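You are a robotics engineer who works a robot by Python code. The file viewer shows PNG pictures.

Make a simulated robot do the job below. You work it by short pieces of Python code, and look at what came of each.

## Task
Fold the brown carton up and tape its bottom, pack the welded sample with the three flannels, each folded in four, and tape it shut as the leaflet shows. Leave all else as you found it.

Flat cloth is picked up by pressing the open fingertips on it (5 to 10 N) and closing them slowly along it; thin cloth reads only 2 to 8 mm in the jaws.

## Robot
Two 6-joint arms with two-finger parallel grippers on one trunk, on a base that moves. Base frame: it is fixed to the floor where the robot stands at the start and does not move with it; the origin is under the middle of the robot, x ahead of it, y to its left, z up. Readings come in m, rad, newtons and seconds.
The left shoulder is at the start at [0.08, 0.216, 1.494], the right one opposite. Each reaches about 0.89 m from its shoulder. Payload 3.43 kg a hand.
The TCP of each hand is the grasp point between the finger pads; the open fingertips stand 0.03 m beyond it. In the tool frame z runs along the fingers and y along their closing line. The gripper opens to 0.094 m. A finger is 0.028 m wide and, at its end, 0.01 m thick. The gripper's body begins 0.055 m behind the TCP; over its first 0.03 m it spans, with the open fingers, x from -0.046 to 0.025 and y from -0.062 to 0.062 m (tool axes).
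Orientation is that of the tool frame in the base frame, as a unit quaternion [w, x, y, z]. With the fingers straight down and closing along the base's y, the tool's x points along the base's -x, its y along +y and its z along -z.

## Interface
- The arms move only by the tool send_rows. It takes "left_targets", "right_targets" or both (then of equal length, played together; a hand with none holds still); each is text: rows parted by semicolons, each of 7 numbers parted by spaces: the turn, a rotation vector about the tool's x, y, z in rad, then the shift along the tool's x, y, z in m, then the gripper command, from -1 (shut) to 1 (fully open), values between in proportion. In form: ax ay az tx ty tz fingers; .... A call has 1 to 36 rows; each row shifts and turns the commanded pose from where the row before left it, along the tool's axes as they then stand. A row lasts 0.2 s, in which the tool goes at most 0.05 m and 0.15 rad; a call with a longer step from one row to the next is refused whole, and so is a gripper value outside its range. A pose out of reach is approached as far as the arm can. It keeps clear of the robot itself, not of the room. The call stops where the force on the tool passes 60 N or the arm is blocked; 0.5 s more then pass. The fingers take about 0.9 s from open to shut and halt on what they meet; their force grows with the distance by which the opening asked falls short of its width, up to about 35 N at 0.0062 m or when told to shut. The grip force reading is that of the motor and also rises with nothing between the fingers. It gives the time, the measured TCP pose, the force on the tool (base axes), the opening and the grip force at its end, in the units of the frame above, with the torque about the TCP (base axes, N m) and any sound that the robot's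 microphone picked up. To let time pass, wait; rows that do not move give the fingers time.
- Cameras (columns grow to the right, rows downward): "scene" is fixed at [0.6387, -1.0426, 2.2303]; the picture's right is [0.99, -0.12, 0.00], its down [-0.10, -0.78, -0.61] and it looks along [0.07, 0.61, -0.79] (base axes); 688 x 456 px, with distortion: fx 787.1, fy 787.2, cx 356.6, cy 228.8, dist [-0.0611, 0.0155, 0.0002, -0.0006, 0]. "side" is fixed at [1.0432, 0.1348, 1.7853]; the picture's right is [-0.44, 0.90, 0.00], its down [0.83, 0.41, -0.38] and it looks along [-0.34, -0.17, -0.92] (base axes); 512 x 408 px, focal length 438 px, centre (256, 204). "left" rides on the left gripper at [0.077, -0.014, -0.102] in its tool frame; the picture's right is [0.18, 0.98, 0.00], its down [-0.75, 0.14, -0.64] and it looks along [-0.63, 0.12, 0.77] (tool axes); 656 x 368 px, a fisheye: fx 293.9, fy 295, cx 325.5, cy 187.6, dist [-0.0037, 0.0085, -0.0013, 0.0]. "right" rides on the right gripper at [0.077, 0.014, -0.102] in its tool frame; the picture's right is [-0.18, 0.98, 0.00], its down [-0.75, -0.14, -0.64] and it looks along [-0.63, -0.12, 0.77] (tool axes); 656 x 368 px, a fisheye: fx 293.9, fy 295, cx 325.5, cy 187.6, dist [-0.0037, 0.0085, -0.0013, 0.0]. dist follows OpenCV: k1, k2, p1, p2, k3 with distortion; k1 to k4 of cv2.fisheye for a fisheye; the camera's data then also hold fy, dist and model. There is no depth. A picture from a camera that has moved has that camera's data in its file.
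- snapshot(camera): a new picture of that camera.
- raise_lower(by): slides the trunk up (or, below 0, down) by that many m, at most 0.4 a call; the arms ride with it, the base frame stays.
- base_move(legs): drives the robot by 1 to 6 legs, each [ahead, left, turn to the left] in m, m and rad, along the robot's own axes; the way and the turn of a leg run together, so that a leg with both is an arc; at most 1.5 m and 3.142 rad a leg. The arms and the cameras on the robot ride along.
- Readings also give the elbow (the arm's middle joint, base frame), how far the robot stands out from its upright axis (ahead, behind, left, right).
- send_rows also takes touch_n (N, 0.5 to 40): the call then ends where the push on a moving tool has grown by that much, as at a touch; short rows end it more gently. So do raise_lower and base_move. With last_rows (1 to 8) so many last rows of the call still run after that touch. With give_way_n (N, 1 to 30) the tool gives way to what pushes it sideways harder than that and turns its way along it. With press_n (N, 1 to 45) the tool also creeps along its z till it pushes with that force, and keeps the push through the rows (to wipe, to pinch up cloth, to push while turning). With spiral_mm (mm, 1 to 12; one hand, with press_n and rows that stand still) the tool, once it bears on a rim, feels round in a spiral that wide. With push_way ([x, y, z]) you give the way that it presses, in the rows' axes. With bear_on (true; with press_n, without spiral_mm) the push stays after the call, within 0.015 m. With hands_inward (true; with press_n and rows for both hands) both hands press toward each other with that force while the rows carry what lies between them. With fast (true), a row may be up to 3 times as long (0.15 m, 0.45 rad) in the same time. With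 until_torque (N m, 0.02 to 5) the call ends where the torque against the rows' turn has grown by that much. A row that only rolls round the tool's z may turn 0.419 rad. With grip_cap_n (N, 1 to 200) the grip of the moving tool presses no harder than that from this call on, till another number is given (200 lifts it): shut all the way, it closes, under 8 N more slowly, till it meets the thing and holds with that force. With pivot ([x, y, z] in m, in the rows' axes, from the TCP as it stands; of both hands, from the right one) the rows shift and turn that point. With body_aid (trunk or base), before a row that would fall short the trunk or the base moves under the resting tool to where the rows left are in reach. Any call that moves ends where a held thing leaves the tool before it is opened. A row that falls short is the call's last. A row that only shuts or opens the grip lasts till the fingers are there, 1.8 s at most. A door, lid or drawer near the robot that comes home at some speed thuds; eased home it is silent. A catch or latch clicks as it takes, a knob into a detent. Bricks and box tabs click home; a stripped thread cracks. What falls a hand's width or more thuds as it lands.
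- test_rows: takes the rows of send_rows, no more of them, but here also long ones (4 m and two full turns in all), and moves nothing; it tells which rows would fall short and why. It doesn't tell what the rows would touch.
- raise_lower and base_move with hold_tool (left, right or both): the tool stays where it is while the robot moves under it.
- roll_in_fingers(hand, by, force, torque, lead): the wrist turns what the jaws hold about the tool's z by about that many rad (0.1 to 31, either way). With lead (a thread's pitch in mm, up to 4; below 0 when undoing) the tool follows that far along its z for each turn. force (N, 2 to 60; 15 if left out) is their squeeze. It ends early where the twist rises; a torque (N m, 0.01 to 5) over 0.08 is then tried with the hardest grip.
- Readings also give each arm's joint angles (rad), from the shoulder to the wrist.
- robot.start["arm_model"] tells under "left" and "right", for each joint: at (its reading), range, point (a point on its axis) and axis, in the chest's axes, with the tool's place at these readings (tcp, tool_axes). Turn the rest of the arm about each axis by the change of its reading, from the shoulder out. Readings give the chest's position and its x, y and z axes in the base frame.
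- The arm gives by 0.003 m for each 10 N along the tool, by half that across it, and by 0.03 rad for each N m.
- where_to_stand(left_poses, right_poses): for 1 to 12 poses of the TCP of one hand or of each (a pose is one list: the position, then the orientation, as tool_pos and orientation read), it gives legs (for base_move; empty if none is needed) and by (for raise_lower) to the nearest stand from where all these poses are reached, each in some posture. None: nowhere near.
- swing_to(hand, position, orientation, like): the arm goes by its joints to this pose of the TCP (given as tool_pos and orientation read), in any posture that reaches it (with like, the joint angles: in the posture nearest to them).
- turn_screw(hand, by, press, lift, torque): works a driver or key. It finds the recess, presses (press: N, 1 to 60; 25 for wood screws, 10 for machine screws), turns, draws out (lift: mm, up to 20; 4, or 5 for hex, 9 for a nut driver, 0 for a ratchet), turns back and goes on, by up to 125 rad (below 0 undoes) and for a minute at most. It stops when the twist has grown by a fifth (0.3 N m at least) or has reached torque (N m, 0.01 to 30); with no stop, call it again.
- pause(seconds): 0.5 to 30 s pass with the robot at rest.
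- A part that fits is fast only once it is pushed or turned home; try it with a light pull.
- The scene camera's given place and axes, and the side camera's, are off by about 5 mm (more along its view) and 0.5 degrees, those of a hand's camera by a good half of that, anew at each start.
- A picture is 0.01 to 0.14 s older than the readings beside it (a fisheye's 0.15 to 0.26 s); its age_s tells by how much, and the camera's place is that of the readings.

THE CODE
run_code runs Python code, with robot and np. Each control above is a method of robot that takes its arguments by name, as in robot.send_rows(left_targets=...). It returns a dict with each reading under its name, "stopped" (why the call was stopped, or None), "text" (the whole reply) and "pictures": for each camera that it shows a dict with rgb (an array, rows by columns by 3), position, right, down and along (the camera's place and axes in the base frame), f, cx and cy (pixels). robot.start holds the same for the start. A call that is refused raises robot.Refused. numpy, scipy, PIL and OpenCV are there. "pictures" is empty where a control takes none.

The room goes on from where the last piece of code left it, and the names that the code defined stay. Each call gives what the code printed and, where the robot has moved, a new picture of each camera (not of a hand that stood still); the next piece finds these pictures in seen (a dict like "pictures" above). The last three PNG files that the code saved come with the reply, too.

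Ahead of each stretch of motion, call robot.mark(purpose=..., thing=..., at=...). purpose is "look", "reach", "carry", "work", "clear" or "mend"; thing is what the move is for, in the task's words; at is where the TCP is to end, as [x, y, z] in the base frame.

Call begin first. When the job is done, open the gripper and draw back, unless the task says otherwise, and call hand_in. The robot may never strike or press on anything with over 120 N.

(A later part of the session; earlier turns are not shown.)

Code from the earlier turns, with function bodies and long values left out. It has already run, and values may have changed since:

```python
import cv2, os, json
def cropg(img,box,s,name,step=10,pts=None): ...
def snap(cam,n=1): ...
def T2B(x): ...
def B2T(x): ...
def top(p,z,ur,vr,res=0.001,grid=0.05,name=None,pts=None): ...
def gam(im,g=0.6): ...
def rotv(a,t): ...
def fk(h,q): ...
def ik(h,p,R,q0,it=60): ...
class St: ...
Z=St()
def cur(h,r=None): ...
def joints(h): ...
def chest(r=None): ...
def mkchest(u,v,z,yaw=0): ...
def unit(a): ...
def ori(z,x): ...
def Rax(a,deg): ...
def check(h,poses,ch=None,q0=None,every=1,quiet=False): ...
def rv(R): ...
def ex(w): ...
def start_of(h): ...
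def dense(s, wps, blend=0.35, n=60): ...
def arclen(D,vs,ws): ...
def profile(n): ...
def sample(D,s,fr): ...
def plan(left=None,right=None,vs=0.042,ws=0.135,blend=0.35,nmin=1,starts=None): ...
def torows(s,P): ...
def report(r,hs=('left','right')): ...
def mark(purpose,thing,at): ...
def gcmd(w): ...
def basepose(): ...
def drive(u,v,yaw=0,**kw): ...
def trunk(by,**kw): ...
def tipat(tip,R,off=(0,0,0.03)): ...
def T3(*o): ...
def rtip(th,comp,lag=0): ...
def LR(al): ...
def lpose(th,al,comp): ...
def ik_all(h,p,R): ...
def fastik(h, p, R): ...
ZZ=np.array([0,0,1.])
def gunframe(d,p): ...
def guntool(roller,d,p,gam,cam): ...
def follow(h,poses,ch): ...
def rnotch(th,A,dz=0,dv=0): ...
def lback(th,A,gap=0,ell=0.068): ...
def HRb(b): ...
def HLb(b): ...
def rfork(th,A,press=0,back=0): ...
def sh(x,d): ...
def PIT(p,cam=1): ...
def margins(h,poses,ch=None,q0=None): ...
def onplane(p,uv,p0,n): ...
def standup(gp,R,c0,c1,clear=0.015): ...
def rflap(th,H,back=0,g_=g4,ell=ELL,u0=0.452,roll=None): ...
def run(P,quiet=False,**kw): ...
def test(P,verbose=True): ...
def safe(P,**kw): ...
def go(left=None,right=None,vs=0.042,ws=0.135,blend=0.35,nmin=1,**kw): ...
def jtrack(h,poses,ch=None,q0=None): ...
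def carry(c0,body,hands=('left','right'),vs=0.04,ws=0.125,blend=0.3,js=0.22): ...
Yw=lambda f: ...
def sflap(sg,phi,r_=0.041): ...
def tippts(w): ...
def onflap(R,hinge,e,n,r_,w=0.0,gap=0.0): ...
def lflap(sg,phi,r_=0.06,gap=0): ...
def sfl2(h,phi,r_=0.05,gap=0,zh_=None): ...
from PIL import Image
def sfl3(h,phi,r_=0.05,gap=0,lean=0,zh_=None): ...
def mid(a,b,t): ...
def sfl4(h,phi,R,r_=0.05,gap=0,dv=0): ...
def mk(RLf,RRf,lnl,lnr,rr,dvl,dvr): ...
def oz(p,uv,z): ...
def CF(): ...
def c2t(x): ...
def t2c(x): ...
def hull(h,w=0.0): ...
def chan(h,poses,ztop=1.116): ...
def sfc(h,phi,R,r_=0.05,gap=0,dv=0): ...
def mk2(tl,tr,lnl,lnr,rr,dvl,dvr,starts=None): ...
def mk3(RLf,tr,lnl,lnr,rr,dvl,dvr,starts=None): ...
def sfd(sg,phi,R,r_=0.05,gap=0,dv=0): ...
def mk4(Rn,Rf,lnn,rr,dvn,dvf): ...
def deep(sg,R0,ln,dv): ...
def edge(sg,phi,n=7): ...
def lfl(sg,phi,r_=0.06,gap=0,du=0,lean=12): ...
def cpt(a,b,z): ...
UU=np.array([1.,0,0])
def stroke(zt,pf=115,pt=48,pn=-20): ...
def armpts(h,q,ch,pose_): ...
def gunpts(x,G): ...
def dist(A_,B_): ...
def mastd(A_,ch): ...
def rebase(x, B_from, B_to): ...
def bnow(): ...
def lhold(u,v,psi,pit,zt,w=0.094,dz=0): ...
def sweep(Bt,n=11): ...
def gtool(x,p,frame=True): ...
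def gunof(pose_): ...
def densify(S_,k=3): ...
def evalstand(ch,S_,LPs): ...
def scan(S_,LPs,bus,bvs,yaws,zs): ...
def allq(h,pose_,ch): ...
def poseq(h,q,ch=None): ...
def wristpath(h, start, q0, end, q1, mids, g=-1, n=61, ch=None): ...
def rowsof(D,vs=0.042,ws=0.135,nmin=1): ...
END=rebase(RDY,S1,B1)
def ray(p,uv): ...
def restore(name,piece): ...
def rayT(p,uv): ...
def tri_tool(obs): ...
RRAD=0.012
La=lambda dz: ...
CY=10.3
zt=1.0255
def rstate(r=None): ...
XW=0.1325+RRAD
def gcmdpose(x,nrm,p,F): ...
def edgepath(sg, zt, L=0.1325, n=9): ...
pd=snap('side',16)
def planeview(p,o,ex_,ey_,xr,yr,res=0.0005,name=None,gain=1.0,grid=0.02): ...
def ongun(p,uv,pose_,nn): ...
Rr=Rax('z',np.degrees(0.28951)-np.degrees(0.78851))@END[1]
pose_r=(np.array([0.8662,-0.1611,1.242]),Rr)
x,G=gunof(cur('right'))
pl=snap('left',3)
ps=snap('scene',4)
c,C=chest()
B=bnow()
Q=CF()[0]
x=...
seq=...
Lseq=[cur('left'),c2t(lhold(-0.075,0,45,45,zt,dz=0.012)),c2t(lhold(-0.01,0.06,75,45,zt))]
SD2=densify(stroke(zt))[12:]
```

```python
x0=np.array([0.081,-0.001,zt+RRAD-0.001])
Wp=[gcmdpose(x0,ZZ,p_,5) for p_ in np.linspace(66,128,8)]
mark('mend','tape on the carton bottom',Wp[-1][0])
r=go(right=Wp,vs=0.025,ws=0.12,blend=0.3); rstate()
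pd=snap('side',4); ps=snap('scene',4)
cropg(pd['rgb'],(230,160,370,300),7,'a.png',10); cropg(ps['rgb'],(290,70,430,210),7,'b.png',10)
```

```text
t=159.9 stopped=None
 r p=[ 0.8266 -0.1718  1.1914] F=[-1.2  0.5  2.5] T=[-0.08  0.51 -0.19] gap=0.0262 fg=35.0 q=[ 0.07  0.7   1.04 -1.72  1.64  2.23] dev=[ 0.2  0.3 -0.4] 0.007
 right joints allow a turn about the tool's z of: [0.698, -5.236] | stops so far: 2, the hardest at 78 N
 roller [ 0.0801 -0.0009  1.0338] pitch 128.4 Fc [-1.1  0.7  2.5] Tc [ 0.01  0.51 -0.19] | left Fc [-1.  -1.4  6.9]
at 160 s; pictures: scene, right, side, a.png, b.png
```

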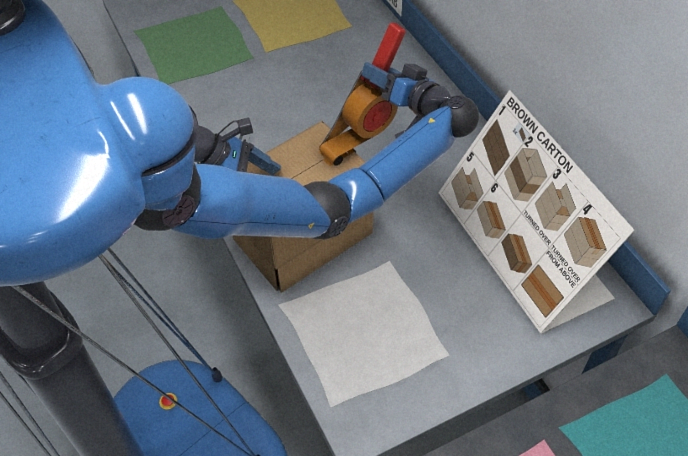

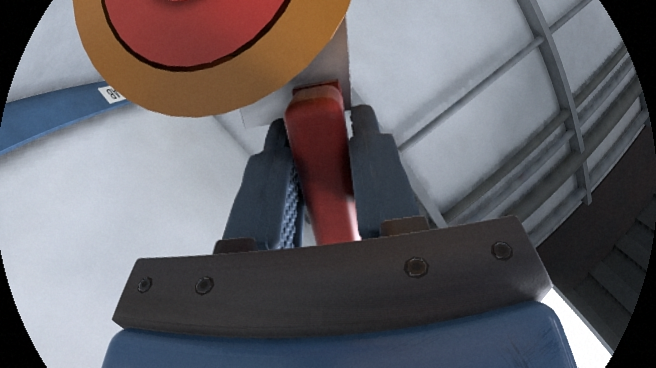

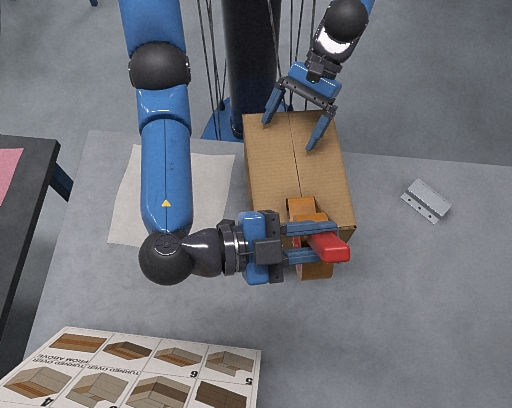

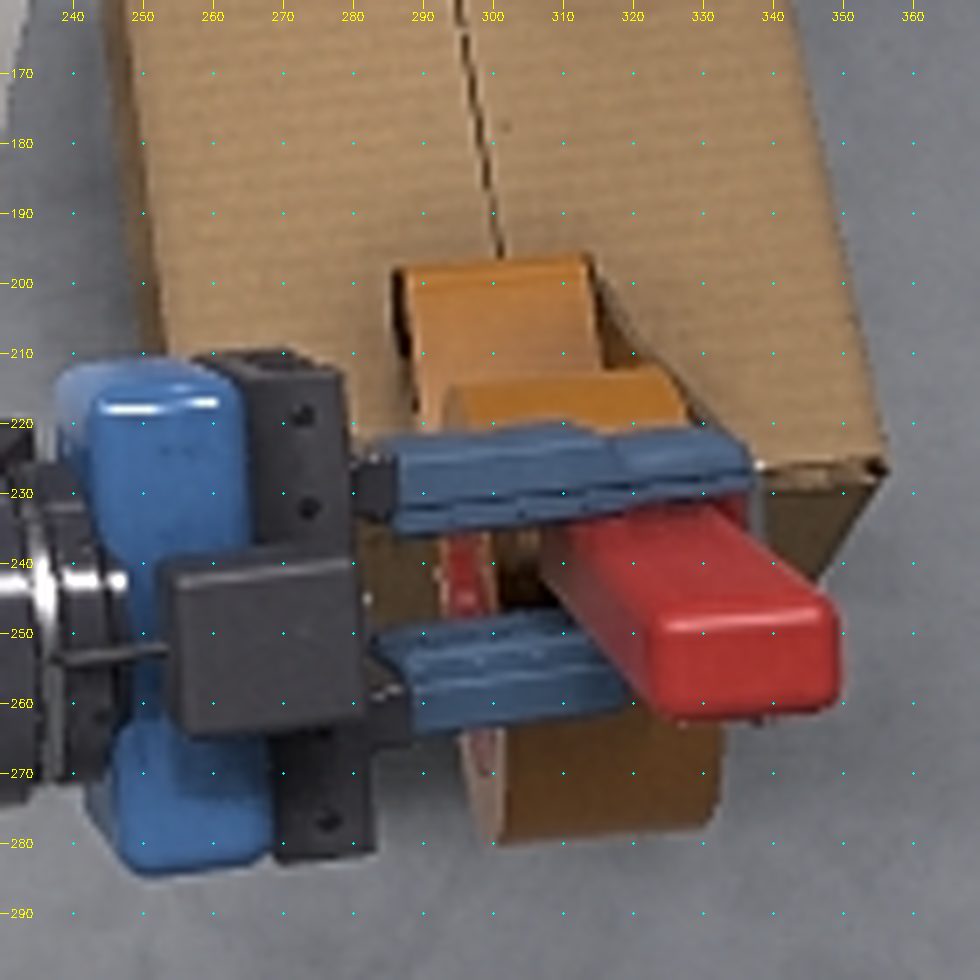

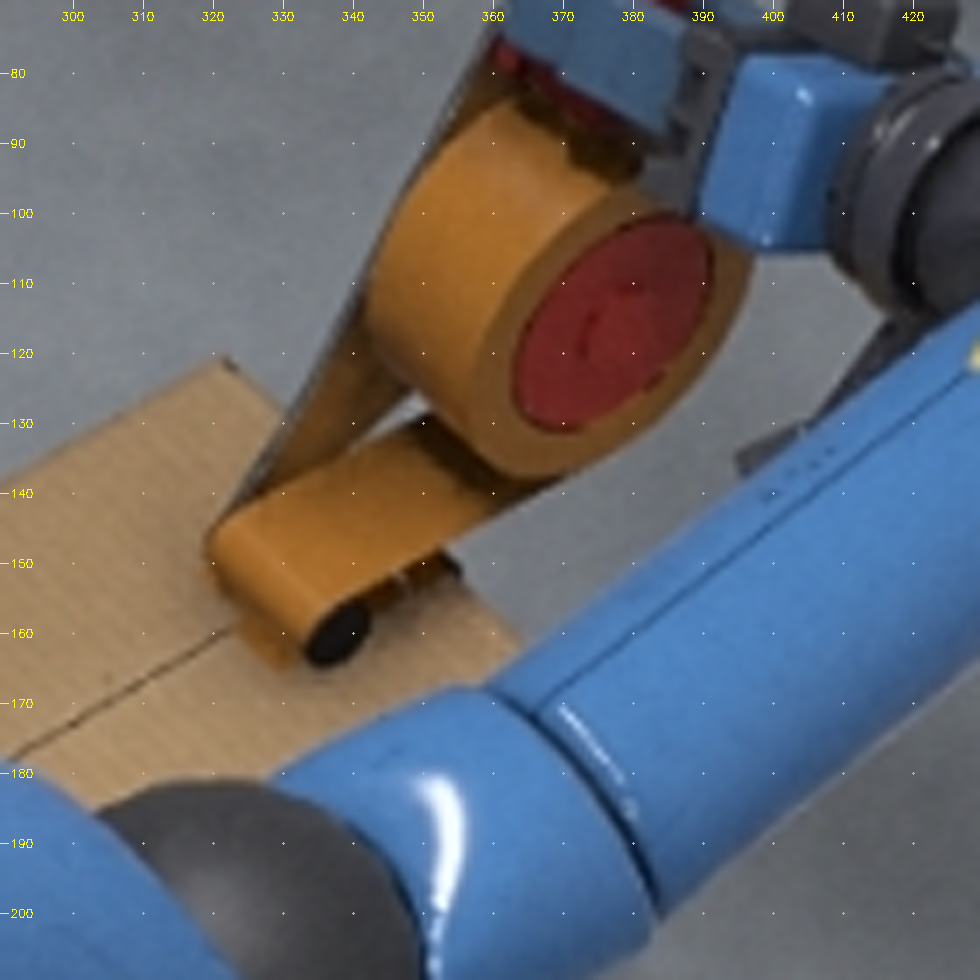

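```python
ps=snap('scene',16)
x,G=gunof(cur('right'))
im=np.clip(ps['rgb'].astype(float)*1.6,0,255).astype(np.uint8)
cropg(im,(312,132,366,174),22,'a.png',5)
planeview(ps,x-0.026*G[:,2],CF()[0][:,0],ZZ,(-0.04,0.08),(-0.03,0.05),0.00012,'b.png',1.7,0.01);
```

```text
at 160 s; pictures: a.png, b.png
```

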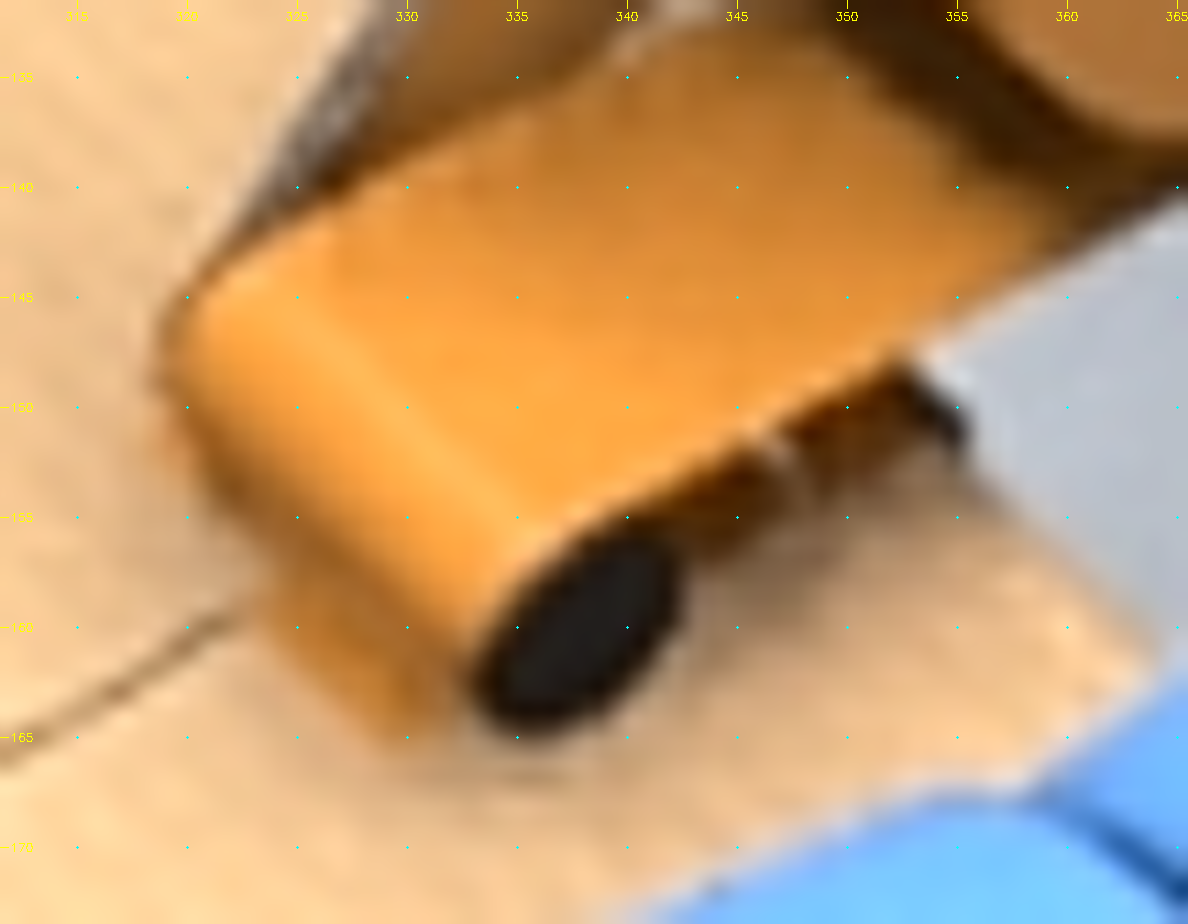

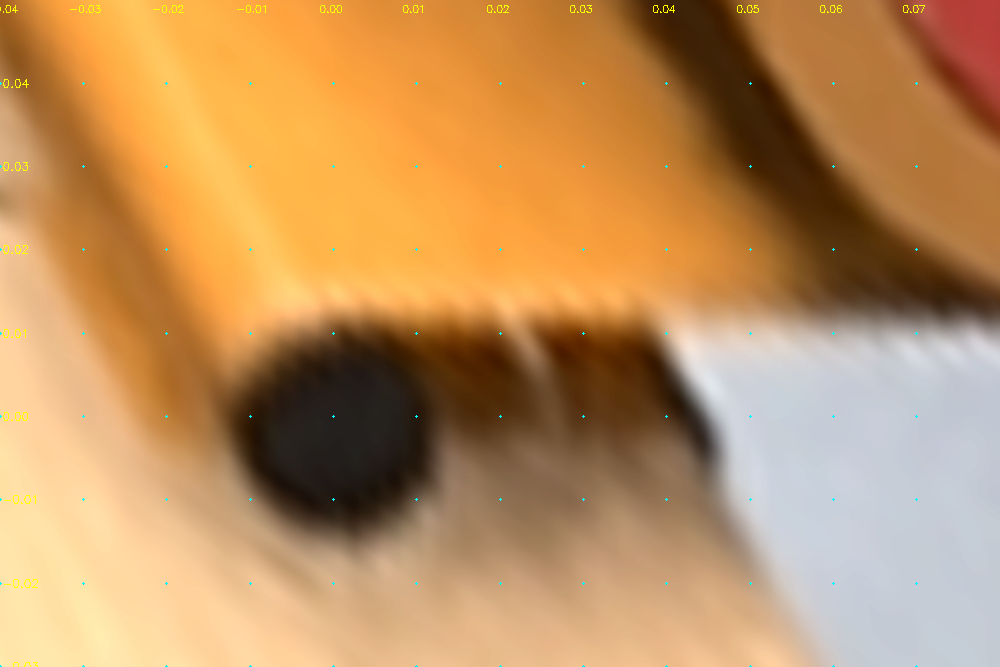

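```python
zt=1.0235
seq=[gtool([0.081,0,zt+RRAD],p_) for p_ in(128,160)]+[gtool([0.15,0,zt+0.035],145),gtool([XW+0.012,0,zt],140),gtool([XW+0.01,0,zt-0.055],142),gtool([XW,0,zt],135),gtool([0.13,0,zt+RRAD],70),gtool([0.08,0,zt+RRAD],60)]
out=[]
c,C=chest()
for du in(0,0.02,0.04,0.06):
  for dv in(0,-0.04,-0.08):
    for dy in(15,20,25,30):
      for dz in(0,-0.04):
        ch=(c+Q[:,0]*du+Q[:,1]*dv+ZZ*dz,Rax('z',dy)@C)
        m,Qr=follow('right',[x[:2] for x in seq],ch); ml,_=follow('left',[x[:2] for x in Lseq],ch)
        cc=t2c((ch[0],np.eye(3)))[0]; yw=B[2]+dy-CY; best=(-1,0)
        for back in(0.14,0.17,0.2):
            e=evalstand(mkchest(cc[0]-back,cc[1],ch[0][2],np.radians(yw)),SD2,[lhold(-0.01,0.06,75,45,zt)]*2)
            if e: best=max(best,(min(e[0],e[1],e[3]*5,e[4]-0.3),back))
        out.append((min(m,ml,best[0]),m,ml,*best,du,dv,dy,dz,ch[0][0]))
out.sort(reverse=True)
for o in out[:10]: print(np.round(o,3))
```

```text
[ 0.124  0.124  0.16   0.215  0.2    0.06  -0.08  20.     0.     0.248]
[ 0.121  0.121  0.195  0.167  0.17   0.04  -0.08  25.     0.     0.229]
[ 0.108  0.108  0.224  0.146  0.17   0.06  -0.04  20.     0.     0.241]
[ 0.089  0.089  0.174  0.174  0.2    0.06  -0.08  25.     0.     0.248]
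[ 0.085  0.085  0.138  0.087  0.17   0.02  -0.08  25.    -0.04   0.209]
[ 0.077  0.077  0.099  0.135  0.2    0.04  -0.08  20.    -0.04   0.229]
[ 0.076  0.076  0.141  0.15   0.2    0.04  -0.04  15.    -0.04   0.221]
[ 0.062  0.062  0.212  0.226  0.2    0.06  -0.04  15.     0.     0.241]
[ 0.062  0.074  0.062  0.135  0.2    0.06  -0.08  15.    -0.04   0.248]
[ 0.06   0.06   0.188  0.098  0.17   0.06  -0.08  30.     0.     0.248]
at 160 s; pictures: none, as the robot has not moved
```

```python
bp,by=basepose(); d=Q[:,0]*0.048+Q[:,1]*-0.08
mark('mend','tape on the carton bottom',cur('right')[0])
l0,r0=cur('left'),cur('right')
r=drive(bp[0]+d[0],bp[1]+d[1],by+np.radians(22),hold_tool='both'); rstate()
print((cur('left')[0]-l0[0]).round(4),(cur('right')[0]-r0[0]).round(4))
```

```text
t=163.5 stopped=None
 l p=[ 0.545  -0.2147  1.054 ] F=[-0.9  0.4  7.5] T=[-0.26 -0.04  0.2 ] gap=0.0938 fg=0.1 q=[-0.57 -0.24  2.24  0.44 -1.33  2.56]
 r p=[ 0.8288 -0.1786  1.1913] F=[-0.5  1.   0. ] T=[-0.    0.75 -0.04] gap=0.0262 fg=35.2 q=[ 0.39  0.35  1.63 -1.73  1.61  2.47]
 stops so far: 2, the hardest at 78 N
base (array([ 0.2339, -0.3858]), np.float64(0.664511929627082)) [ 0.2373 -0.3845  1.4614]
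 roller [ 0.0816 -0.0075  1.0334] pitch 128.3 Fc [-0.3  1.1  0. ] Tc [ 0.13  0.73 -0.04] | left Fc [-0.8  0.6  7.5]
[ 0.0012 -0.0047  0.    ] [ 0.0023 -0.0068 -0.0001]
at 164 s; pictures: scene, right, left, side
```

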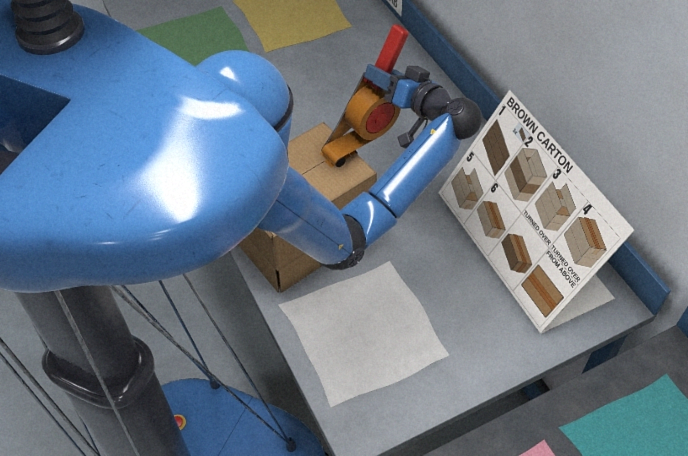

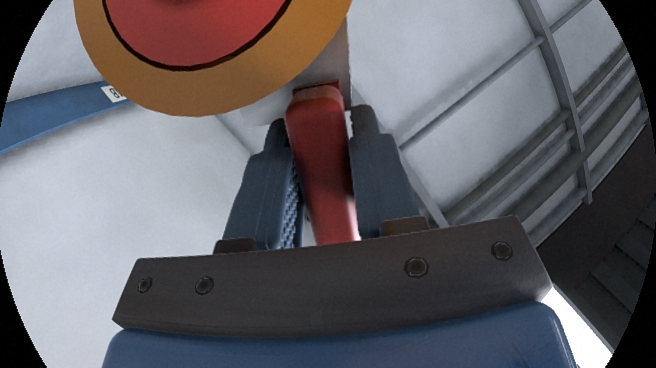

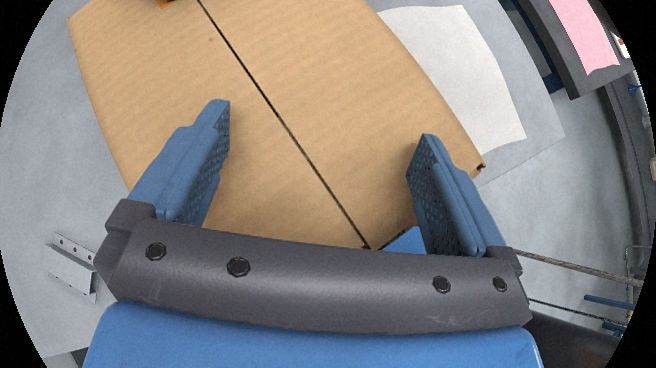

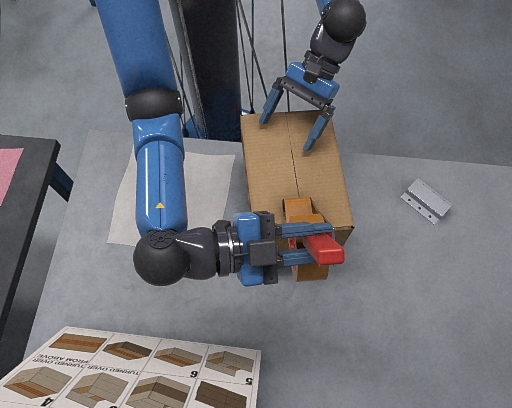

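```python
pd=snap('side',4)
K=np.array([oz(pd,uv,1.022) for uv in[(240.5,114),(353.8,228.5),(286.5,112),(297,198)]]); print(K.round(4))
x,G=gunof(cur('right')); xc=t2c((x,np.eye(3)))[0]
g0=gtool(xc,128.3); corr=(cur('right')[0]-g0[0],g0[1].T@cur('right')[1])
def tilt(xc,p_):
    p0,R0=cur('right'); x,G=gunof((p0,R0)); pit=np.degrees(np.arctan2(G[2,0],-(CF()[0].T@G[:,0])[0])); Qr=rotv(CF()[0][:,1],np.radians(p_-pit))
    return (cpt(*xc)+Qr@(p0-x),Qr@R0,-1)
Wp=[tilt(xc,p_) for p_ in np.linspace(134,159,5)]
print(t2c(Wp[-1])[0],gtool(xc,159,False)[0])
mark('mend','tape on the carton bottom',Wp[-1][0])
r=go(right=Wp,vs=0.02,ws=0.1,blend=0.3); rstate()
ps=snap('scene',6); cropg(np.clip(ps['rgb']*1.4,0,255).astype(np.uint8),(305,105,405,185),11,'b.png',10)
```

```text
[[ 0.5154 -0.3184  1.022 ]
 [ 0.7421 -0.0829  1.022 ]
 [ 0.5012 -0.2247  1.022 ]
 [ 0.6915 -0.1908  1.022 ]]
[ 0.2647 -0.0183  1.1082] [ 0.2648 -0.018   1.1082]
t=165.5 stopped=None
 r p=[ 0.8944 -0.1669  1.1101] F=[4.3 1.6 5.5] T=[ 0.    1.03 -0.1 ] gap=0.0262 fg=35.2 q=[ 0.4   0.57  0.97 -1.67  1.62  2.58] dev=[2.7 0.3 1.9] 0.014
 right joints allow a turn about the tool's z of: [0.349, -5.585] | heard: snap | stops so far: 2, the hardest at 78 N
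 roller [ 0.0834 -0.0064  1.0376] pitch 159.7 Fc [4.5 0.8 5.5] Tc [ 0.19  1.02 -0.1 ] | left Fc [-0.6  0.6  1.2]
at 165 s; pictures: scene, right, side, b.png
```

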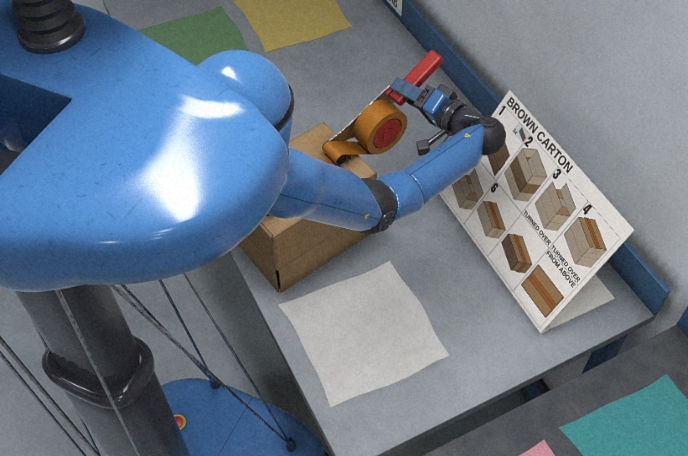

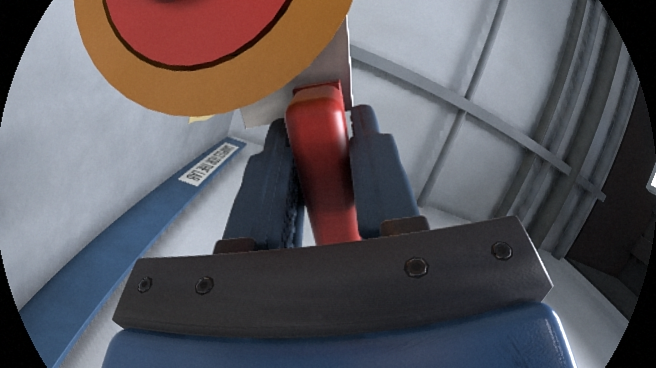

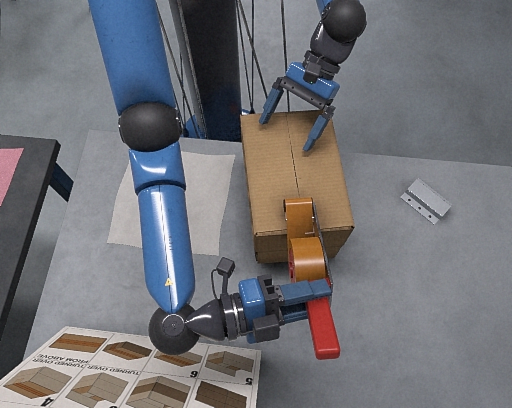

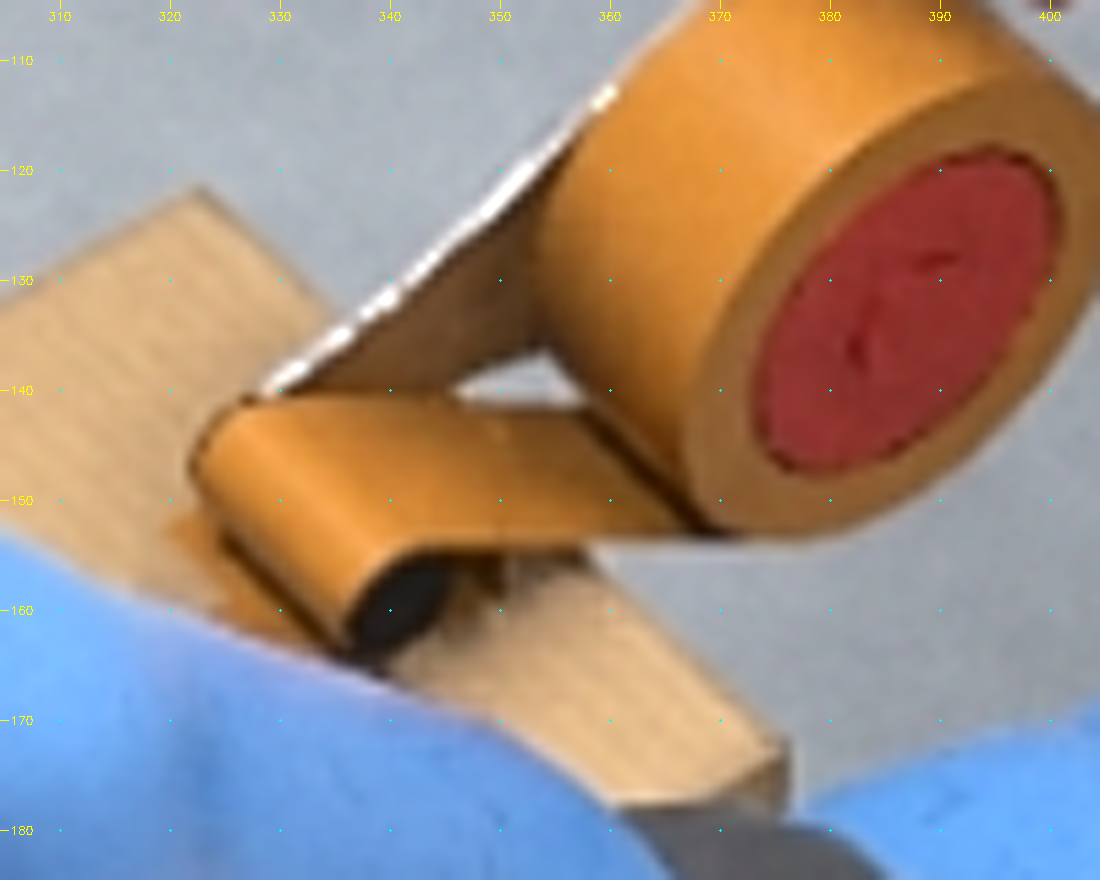

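```python
print('leaflet top',T3((pd,(260,349.5)),(ps,(510,90))))
CC=np.array([0.629,-0.2017]); CY=10.1; Q=CF()[0]
Z.cmd.pop('right',None)
Wp=[gtool([0.086,-0.001,zt+0.03],152),gtool([0.15,0,zt+0.036],144),gtool([XW+0.022,0,zt],140),gtool([XW+0.014,0,zt-0.056],140)]
P=plan(right=Wp,vs=0.025); print(margins('right',P['right']))
mark('mend','tape on the carton bottom',Wp[-1][0])
r=safe(P); rstate()
pd=snap('side',6); ps=snap('scene',6)
cropg(pd['rgb'],(230,160,370,300),7,'a.png',10); cropg(ps['rgb'],(300,90,440,210),7,'b.png',10)
```

```text
leaflet top (array([ 1.0152, -0.2692,  1.1648]), [0.0491, 0.0491])
mar [1.46 1.43 0.63 1.15 0.38 0.4 ]  min|q6| 1.57 maxdq 0.13 Dmax 0.667 end [ 0.4   0.74  0.66 -1.71  1.57  2.1 ]
t=168.6 stopped=None
 r p=[ 0.9304 -0.1579  1.0963] F=[ 0.7  0.6 -2.5] T=[-0.05  0.12  0.12] gap=0.0262 fg=35.3 q=[ 0.4   0.72  0.7  -1.72  1.57  2.1 ] dev=[-3.1  0.2 -1.5] 0.011
 right joints allow a turn about the tool's z of: [0.873, -5.061] | stops so far: 2, the hardest at 78 N
 roller [ 0.1564 -0.0009  0.9649] pitch 139.6 Fc [ 0.8  0.4 -2.5] Tc [-0.03  0.12  0.12] | left Fc [-0.3  0.5  0.8]
at 169 s; pictures: scene, right, side, a.png, b.png
```

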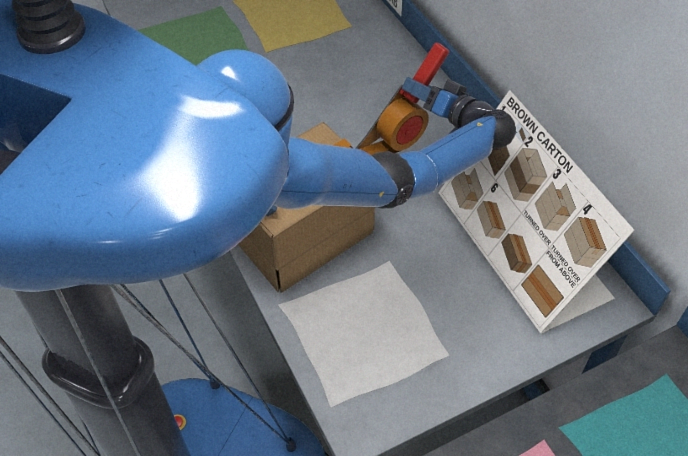

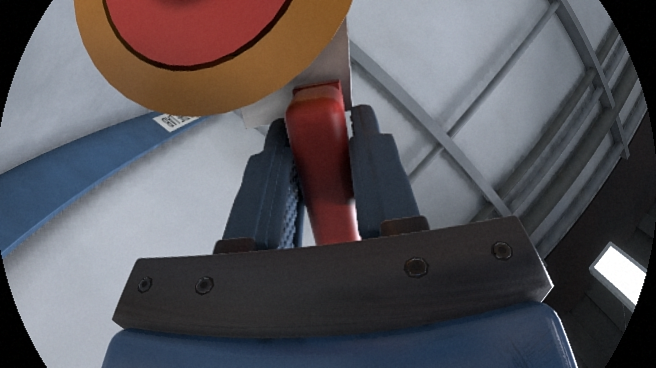

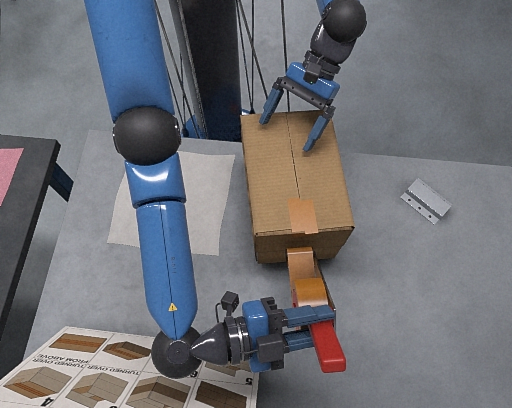

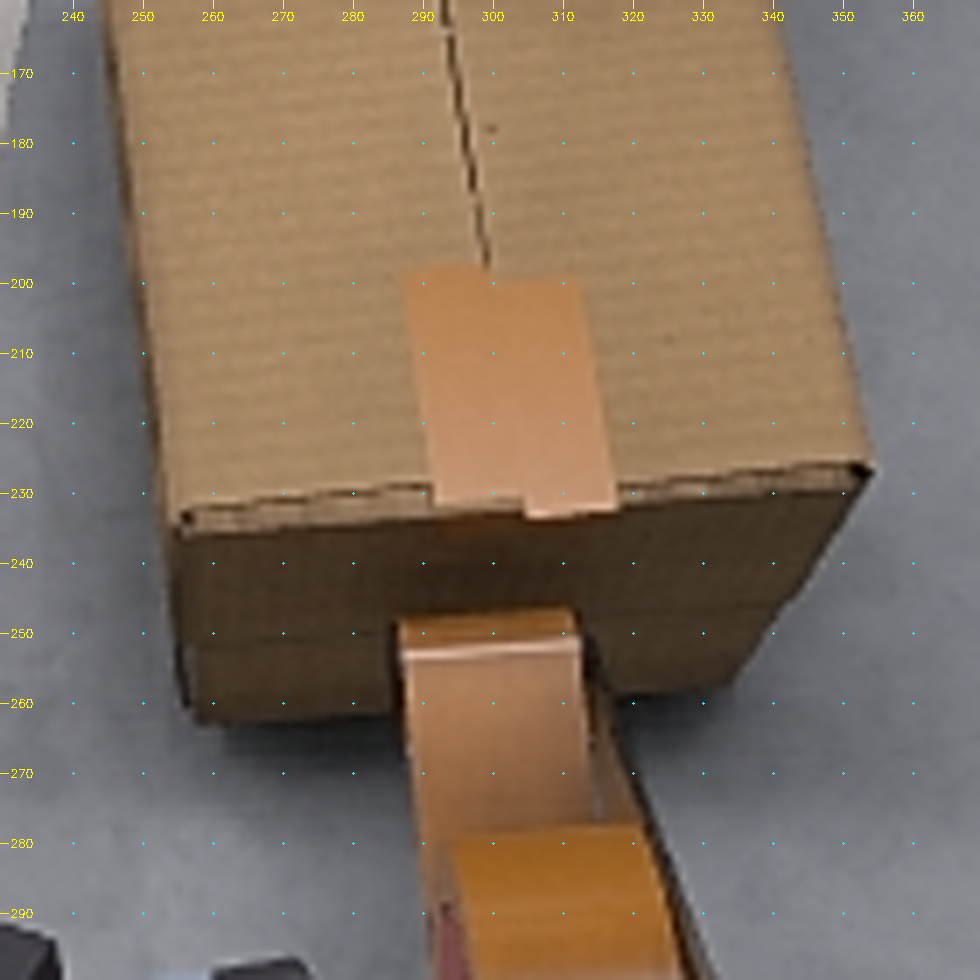

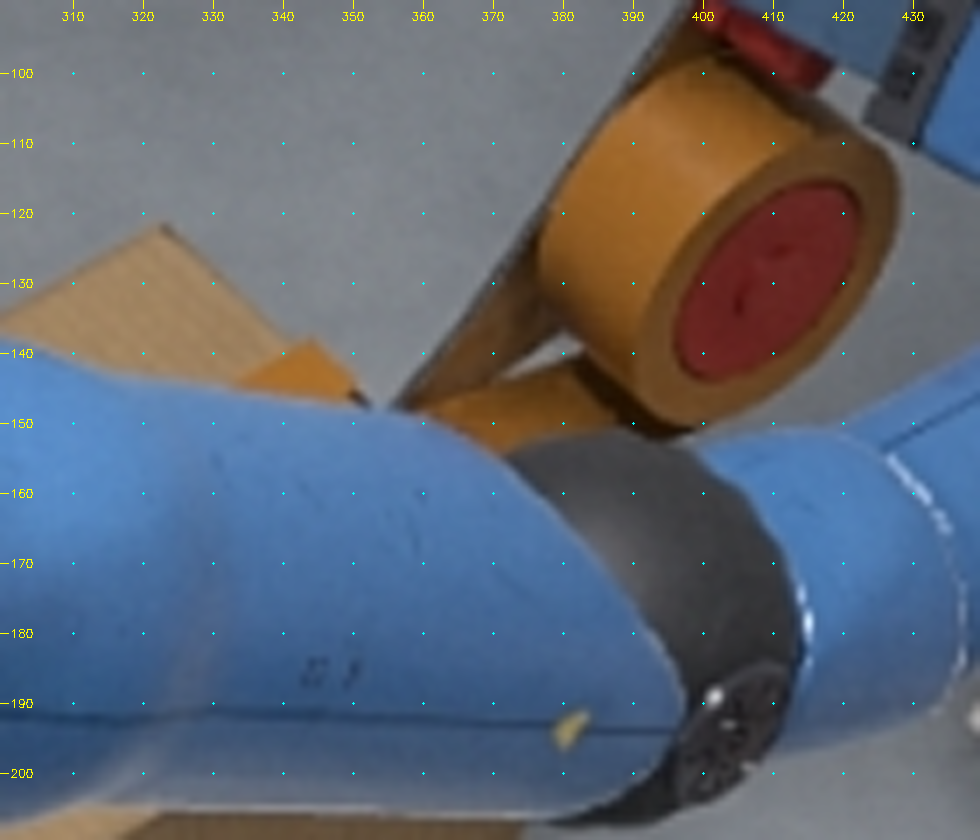

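```python
K=np.array([oz(pd,uv,1.021) for uv in[(254.3,235.5),(354.5,227.5),(299,197)]]); print([t2c((k,np.eye(3)))[0].round(4) for k in K])
Z.cmd={}
L1=sh(cur('left'),[0,0,-0.0055])+(1,)
tgt=gcmdpose([XW,0,zt-0.06],UU,140,9.5)
mark('work','tape on the carton bottom',tgt[0])
PL=plan(left=[L1],vs=0.003)['left']; PR=plan(right=[tgt],vs=0.007)['right']; n=len(PL)
P={'left':PL+[PL[-1]]*len(PR),'right':[start_of('right')]*n+PR}
r=safe(P); rstate()
```

```text
[array([ 0.1313, -0.0865,  1.021 ]), array([0.13 , 0.099, 1.021]), array([0.0613, 0.0039, 1.021 ])]
t=170.3 stopped=None
 l p=[ 0.5466 -0.2146  1.0538] F=[-0.6  0.3 11.4] T=[-0.37  0.05  0.18] gap=0.0938 fg=0.1 q=[-0.57 -0.25  2.24  0.45 -1.32  2.55] dev=[ 0.9 -0.3  5.1] 0.011
 r p=[ 0.9156 -0.1615  1.0946] F=[ 6.3  1.  -1.7] T=[-0.27 -0.45  0.19] gap=0.0262 fg=34.7 q=[ 0.4   0.63  0.84 -1.71  1.57  2.15] dev=[2.1 0.2 0.8] 0.026
 left joints allow a turn about the tool's z of: [5.411, -0.349] | right joints allow a turn about the tool's z of: [0.698, -5.061] | stops so far: 2, the hardest at 78 N
 roller [0.1438 0.0004 0.9605] pitch 138.5 Fc [ 6.4 -0.2 -1.7] Tc [-0.35 -0.4   0.19] | left Fc [-0.6  0.4 11.4]
at 170 s; pictures: scene, right, side
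```

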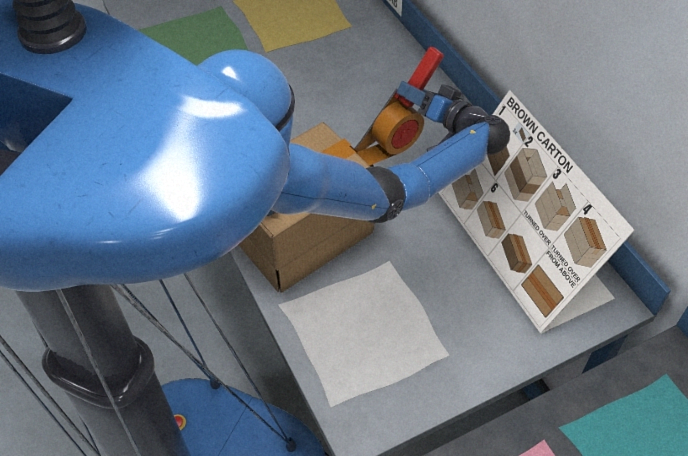

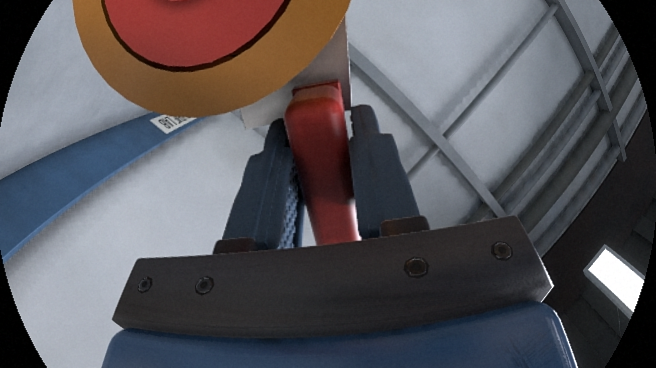

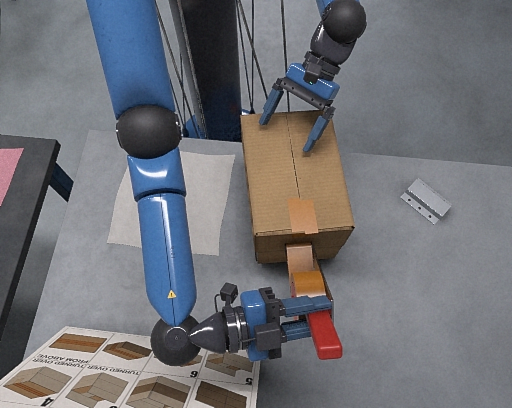

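```python
def gpress(x,nrm,p,depth): return gtool(np.array(x)-np.array(nrm)*depth,p)
XW=0.1435
Wp=[gpress([XW,0.001,zt-0.060],UU,140,0.009),gpress([XW,0.0015,zt-0.035],UU,139,0.009)]
P=plan(right=Wp[:1],vs=0.002); P2=plan(right=Wp[1:],vs=0.008,starts={'right':P['right'][-1]})
mark('work','tape on the carton bottom',Wp[-1][0])
r=safe({'right':P['right']+P2['right']}); rstate()
pd=snap('side',6); cropg(np.clip(pd['rgb']*1.5,0,255).astype(np.uint8),(260,200,340,280),12,'a.png',10)
```

```text
t=172.1 stopped=None
 r p=[ 0.9085 -0.1612  1.1222] F=[ 4.4  0.9 -4.8] T=[ 0.29 -0.58 -0.24] gap=0.0262 fg=35.2 q=[ 0.4   0.59  1.   -1.71  1.58  2.25] dev=[1.2 0.1 0.8] 0.026
 right joints allow a turn about the tool's z of: [0.698, -5.236] | heard: rip | stops so far: 2, the hardest at 78 N
 roller [0.1391 0.0017 0.9857] pitch 137.5 Fc [ 4.5  0.1 -4.8] Tc [ 0.18 -0.62 -0.24] | left Fc [-0.6  0.4 11.4]
at 172 s; pictures: scene, right, side, a.png
```

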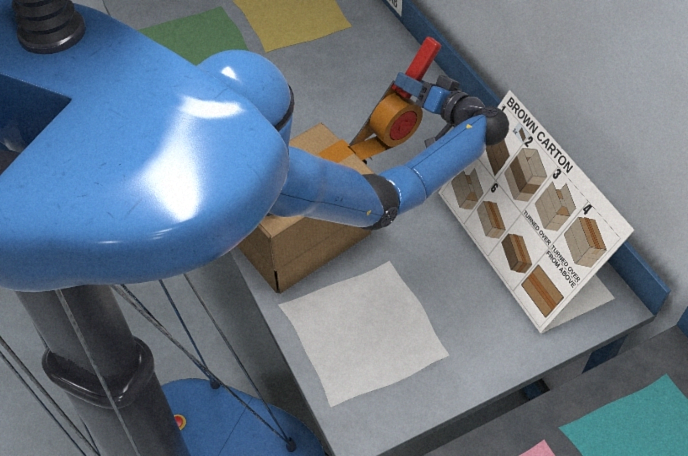

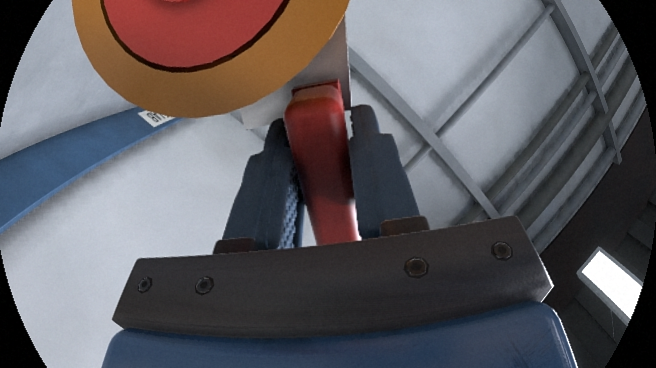

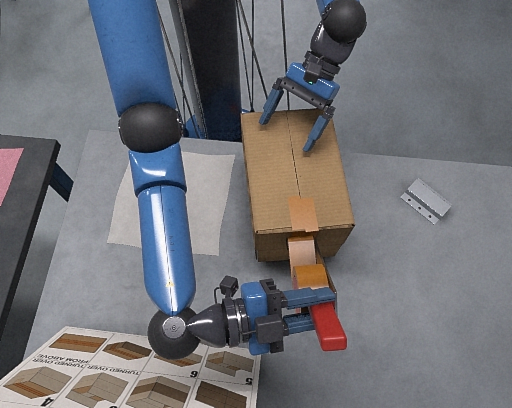

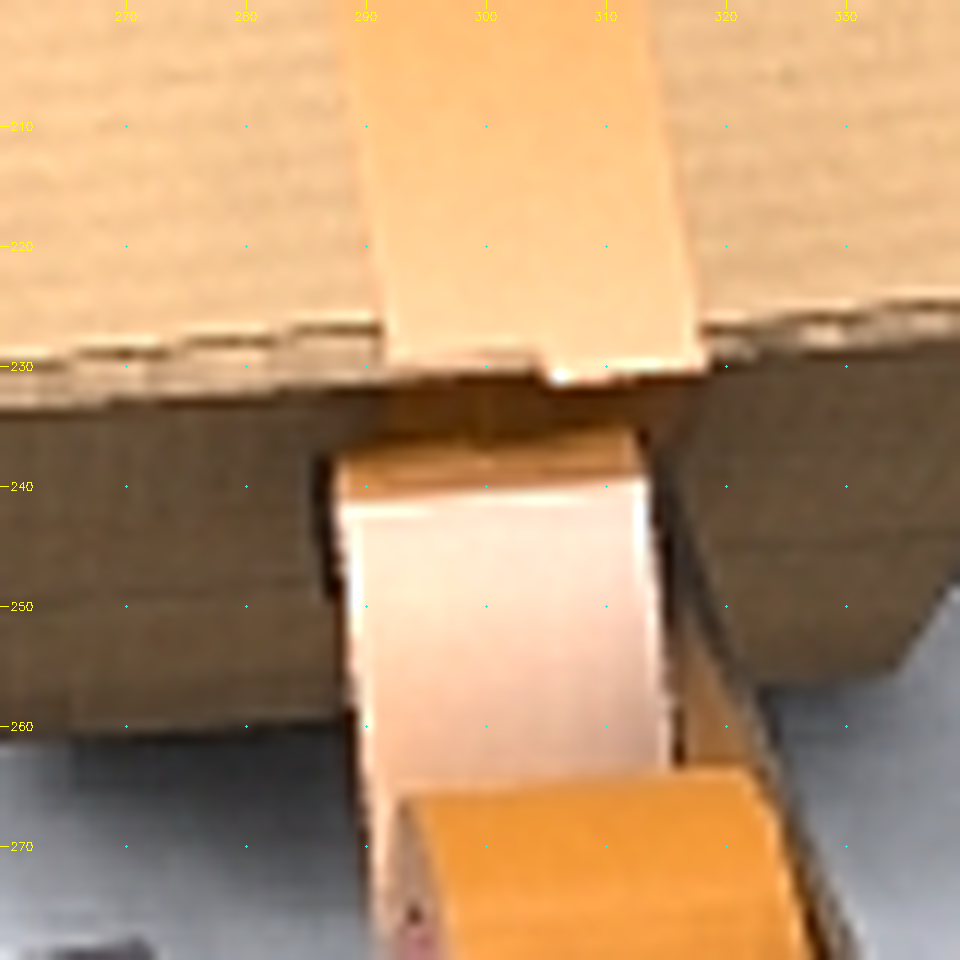

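```python
ps=snap('scene',4); pl=snap('left',3)
print(cur('left')[0])
planeview(pd,cpt(0,0,zt-0.001),Q[:,1],Q[:,0],(-0.12,0.12),(-0.16,0.17),0.00033,'a.png',1.3,0.02)
planeview(pl,cpt(0,0,zt-0.001),Q[:,1],Q[:,0],(-0.12,0.12),(-0.16,0.17),0.00033,'b.png',1.0,0.02)
print(T3((pd,(354.5,225.3)),(ps,(321.5,122))))
cropg(ps['rgb'],(300,105,390,185),11,'c.png',10)
```

```text
[ 0.5463 -0.2145  1.0538]
(array([ 0.7352, -0.0815,  1.0203]), [0.0002, 0.0002])
at 172 s; pictures: a.png, b.png, c.png
```

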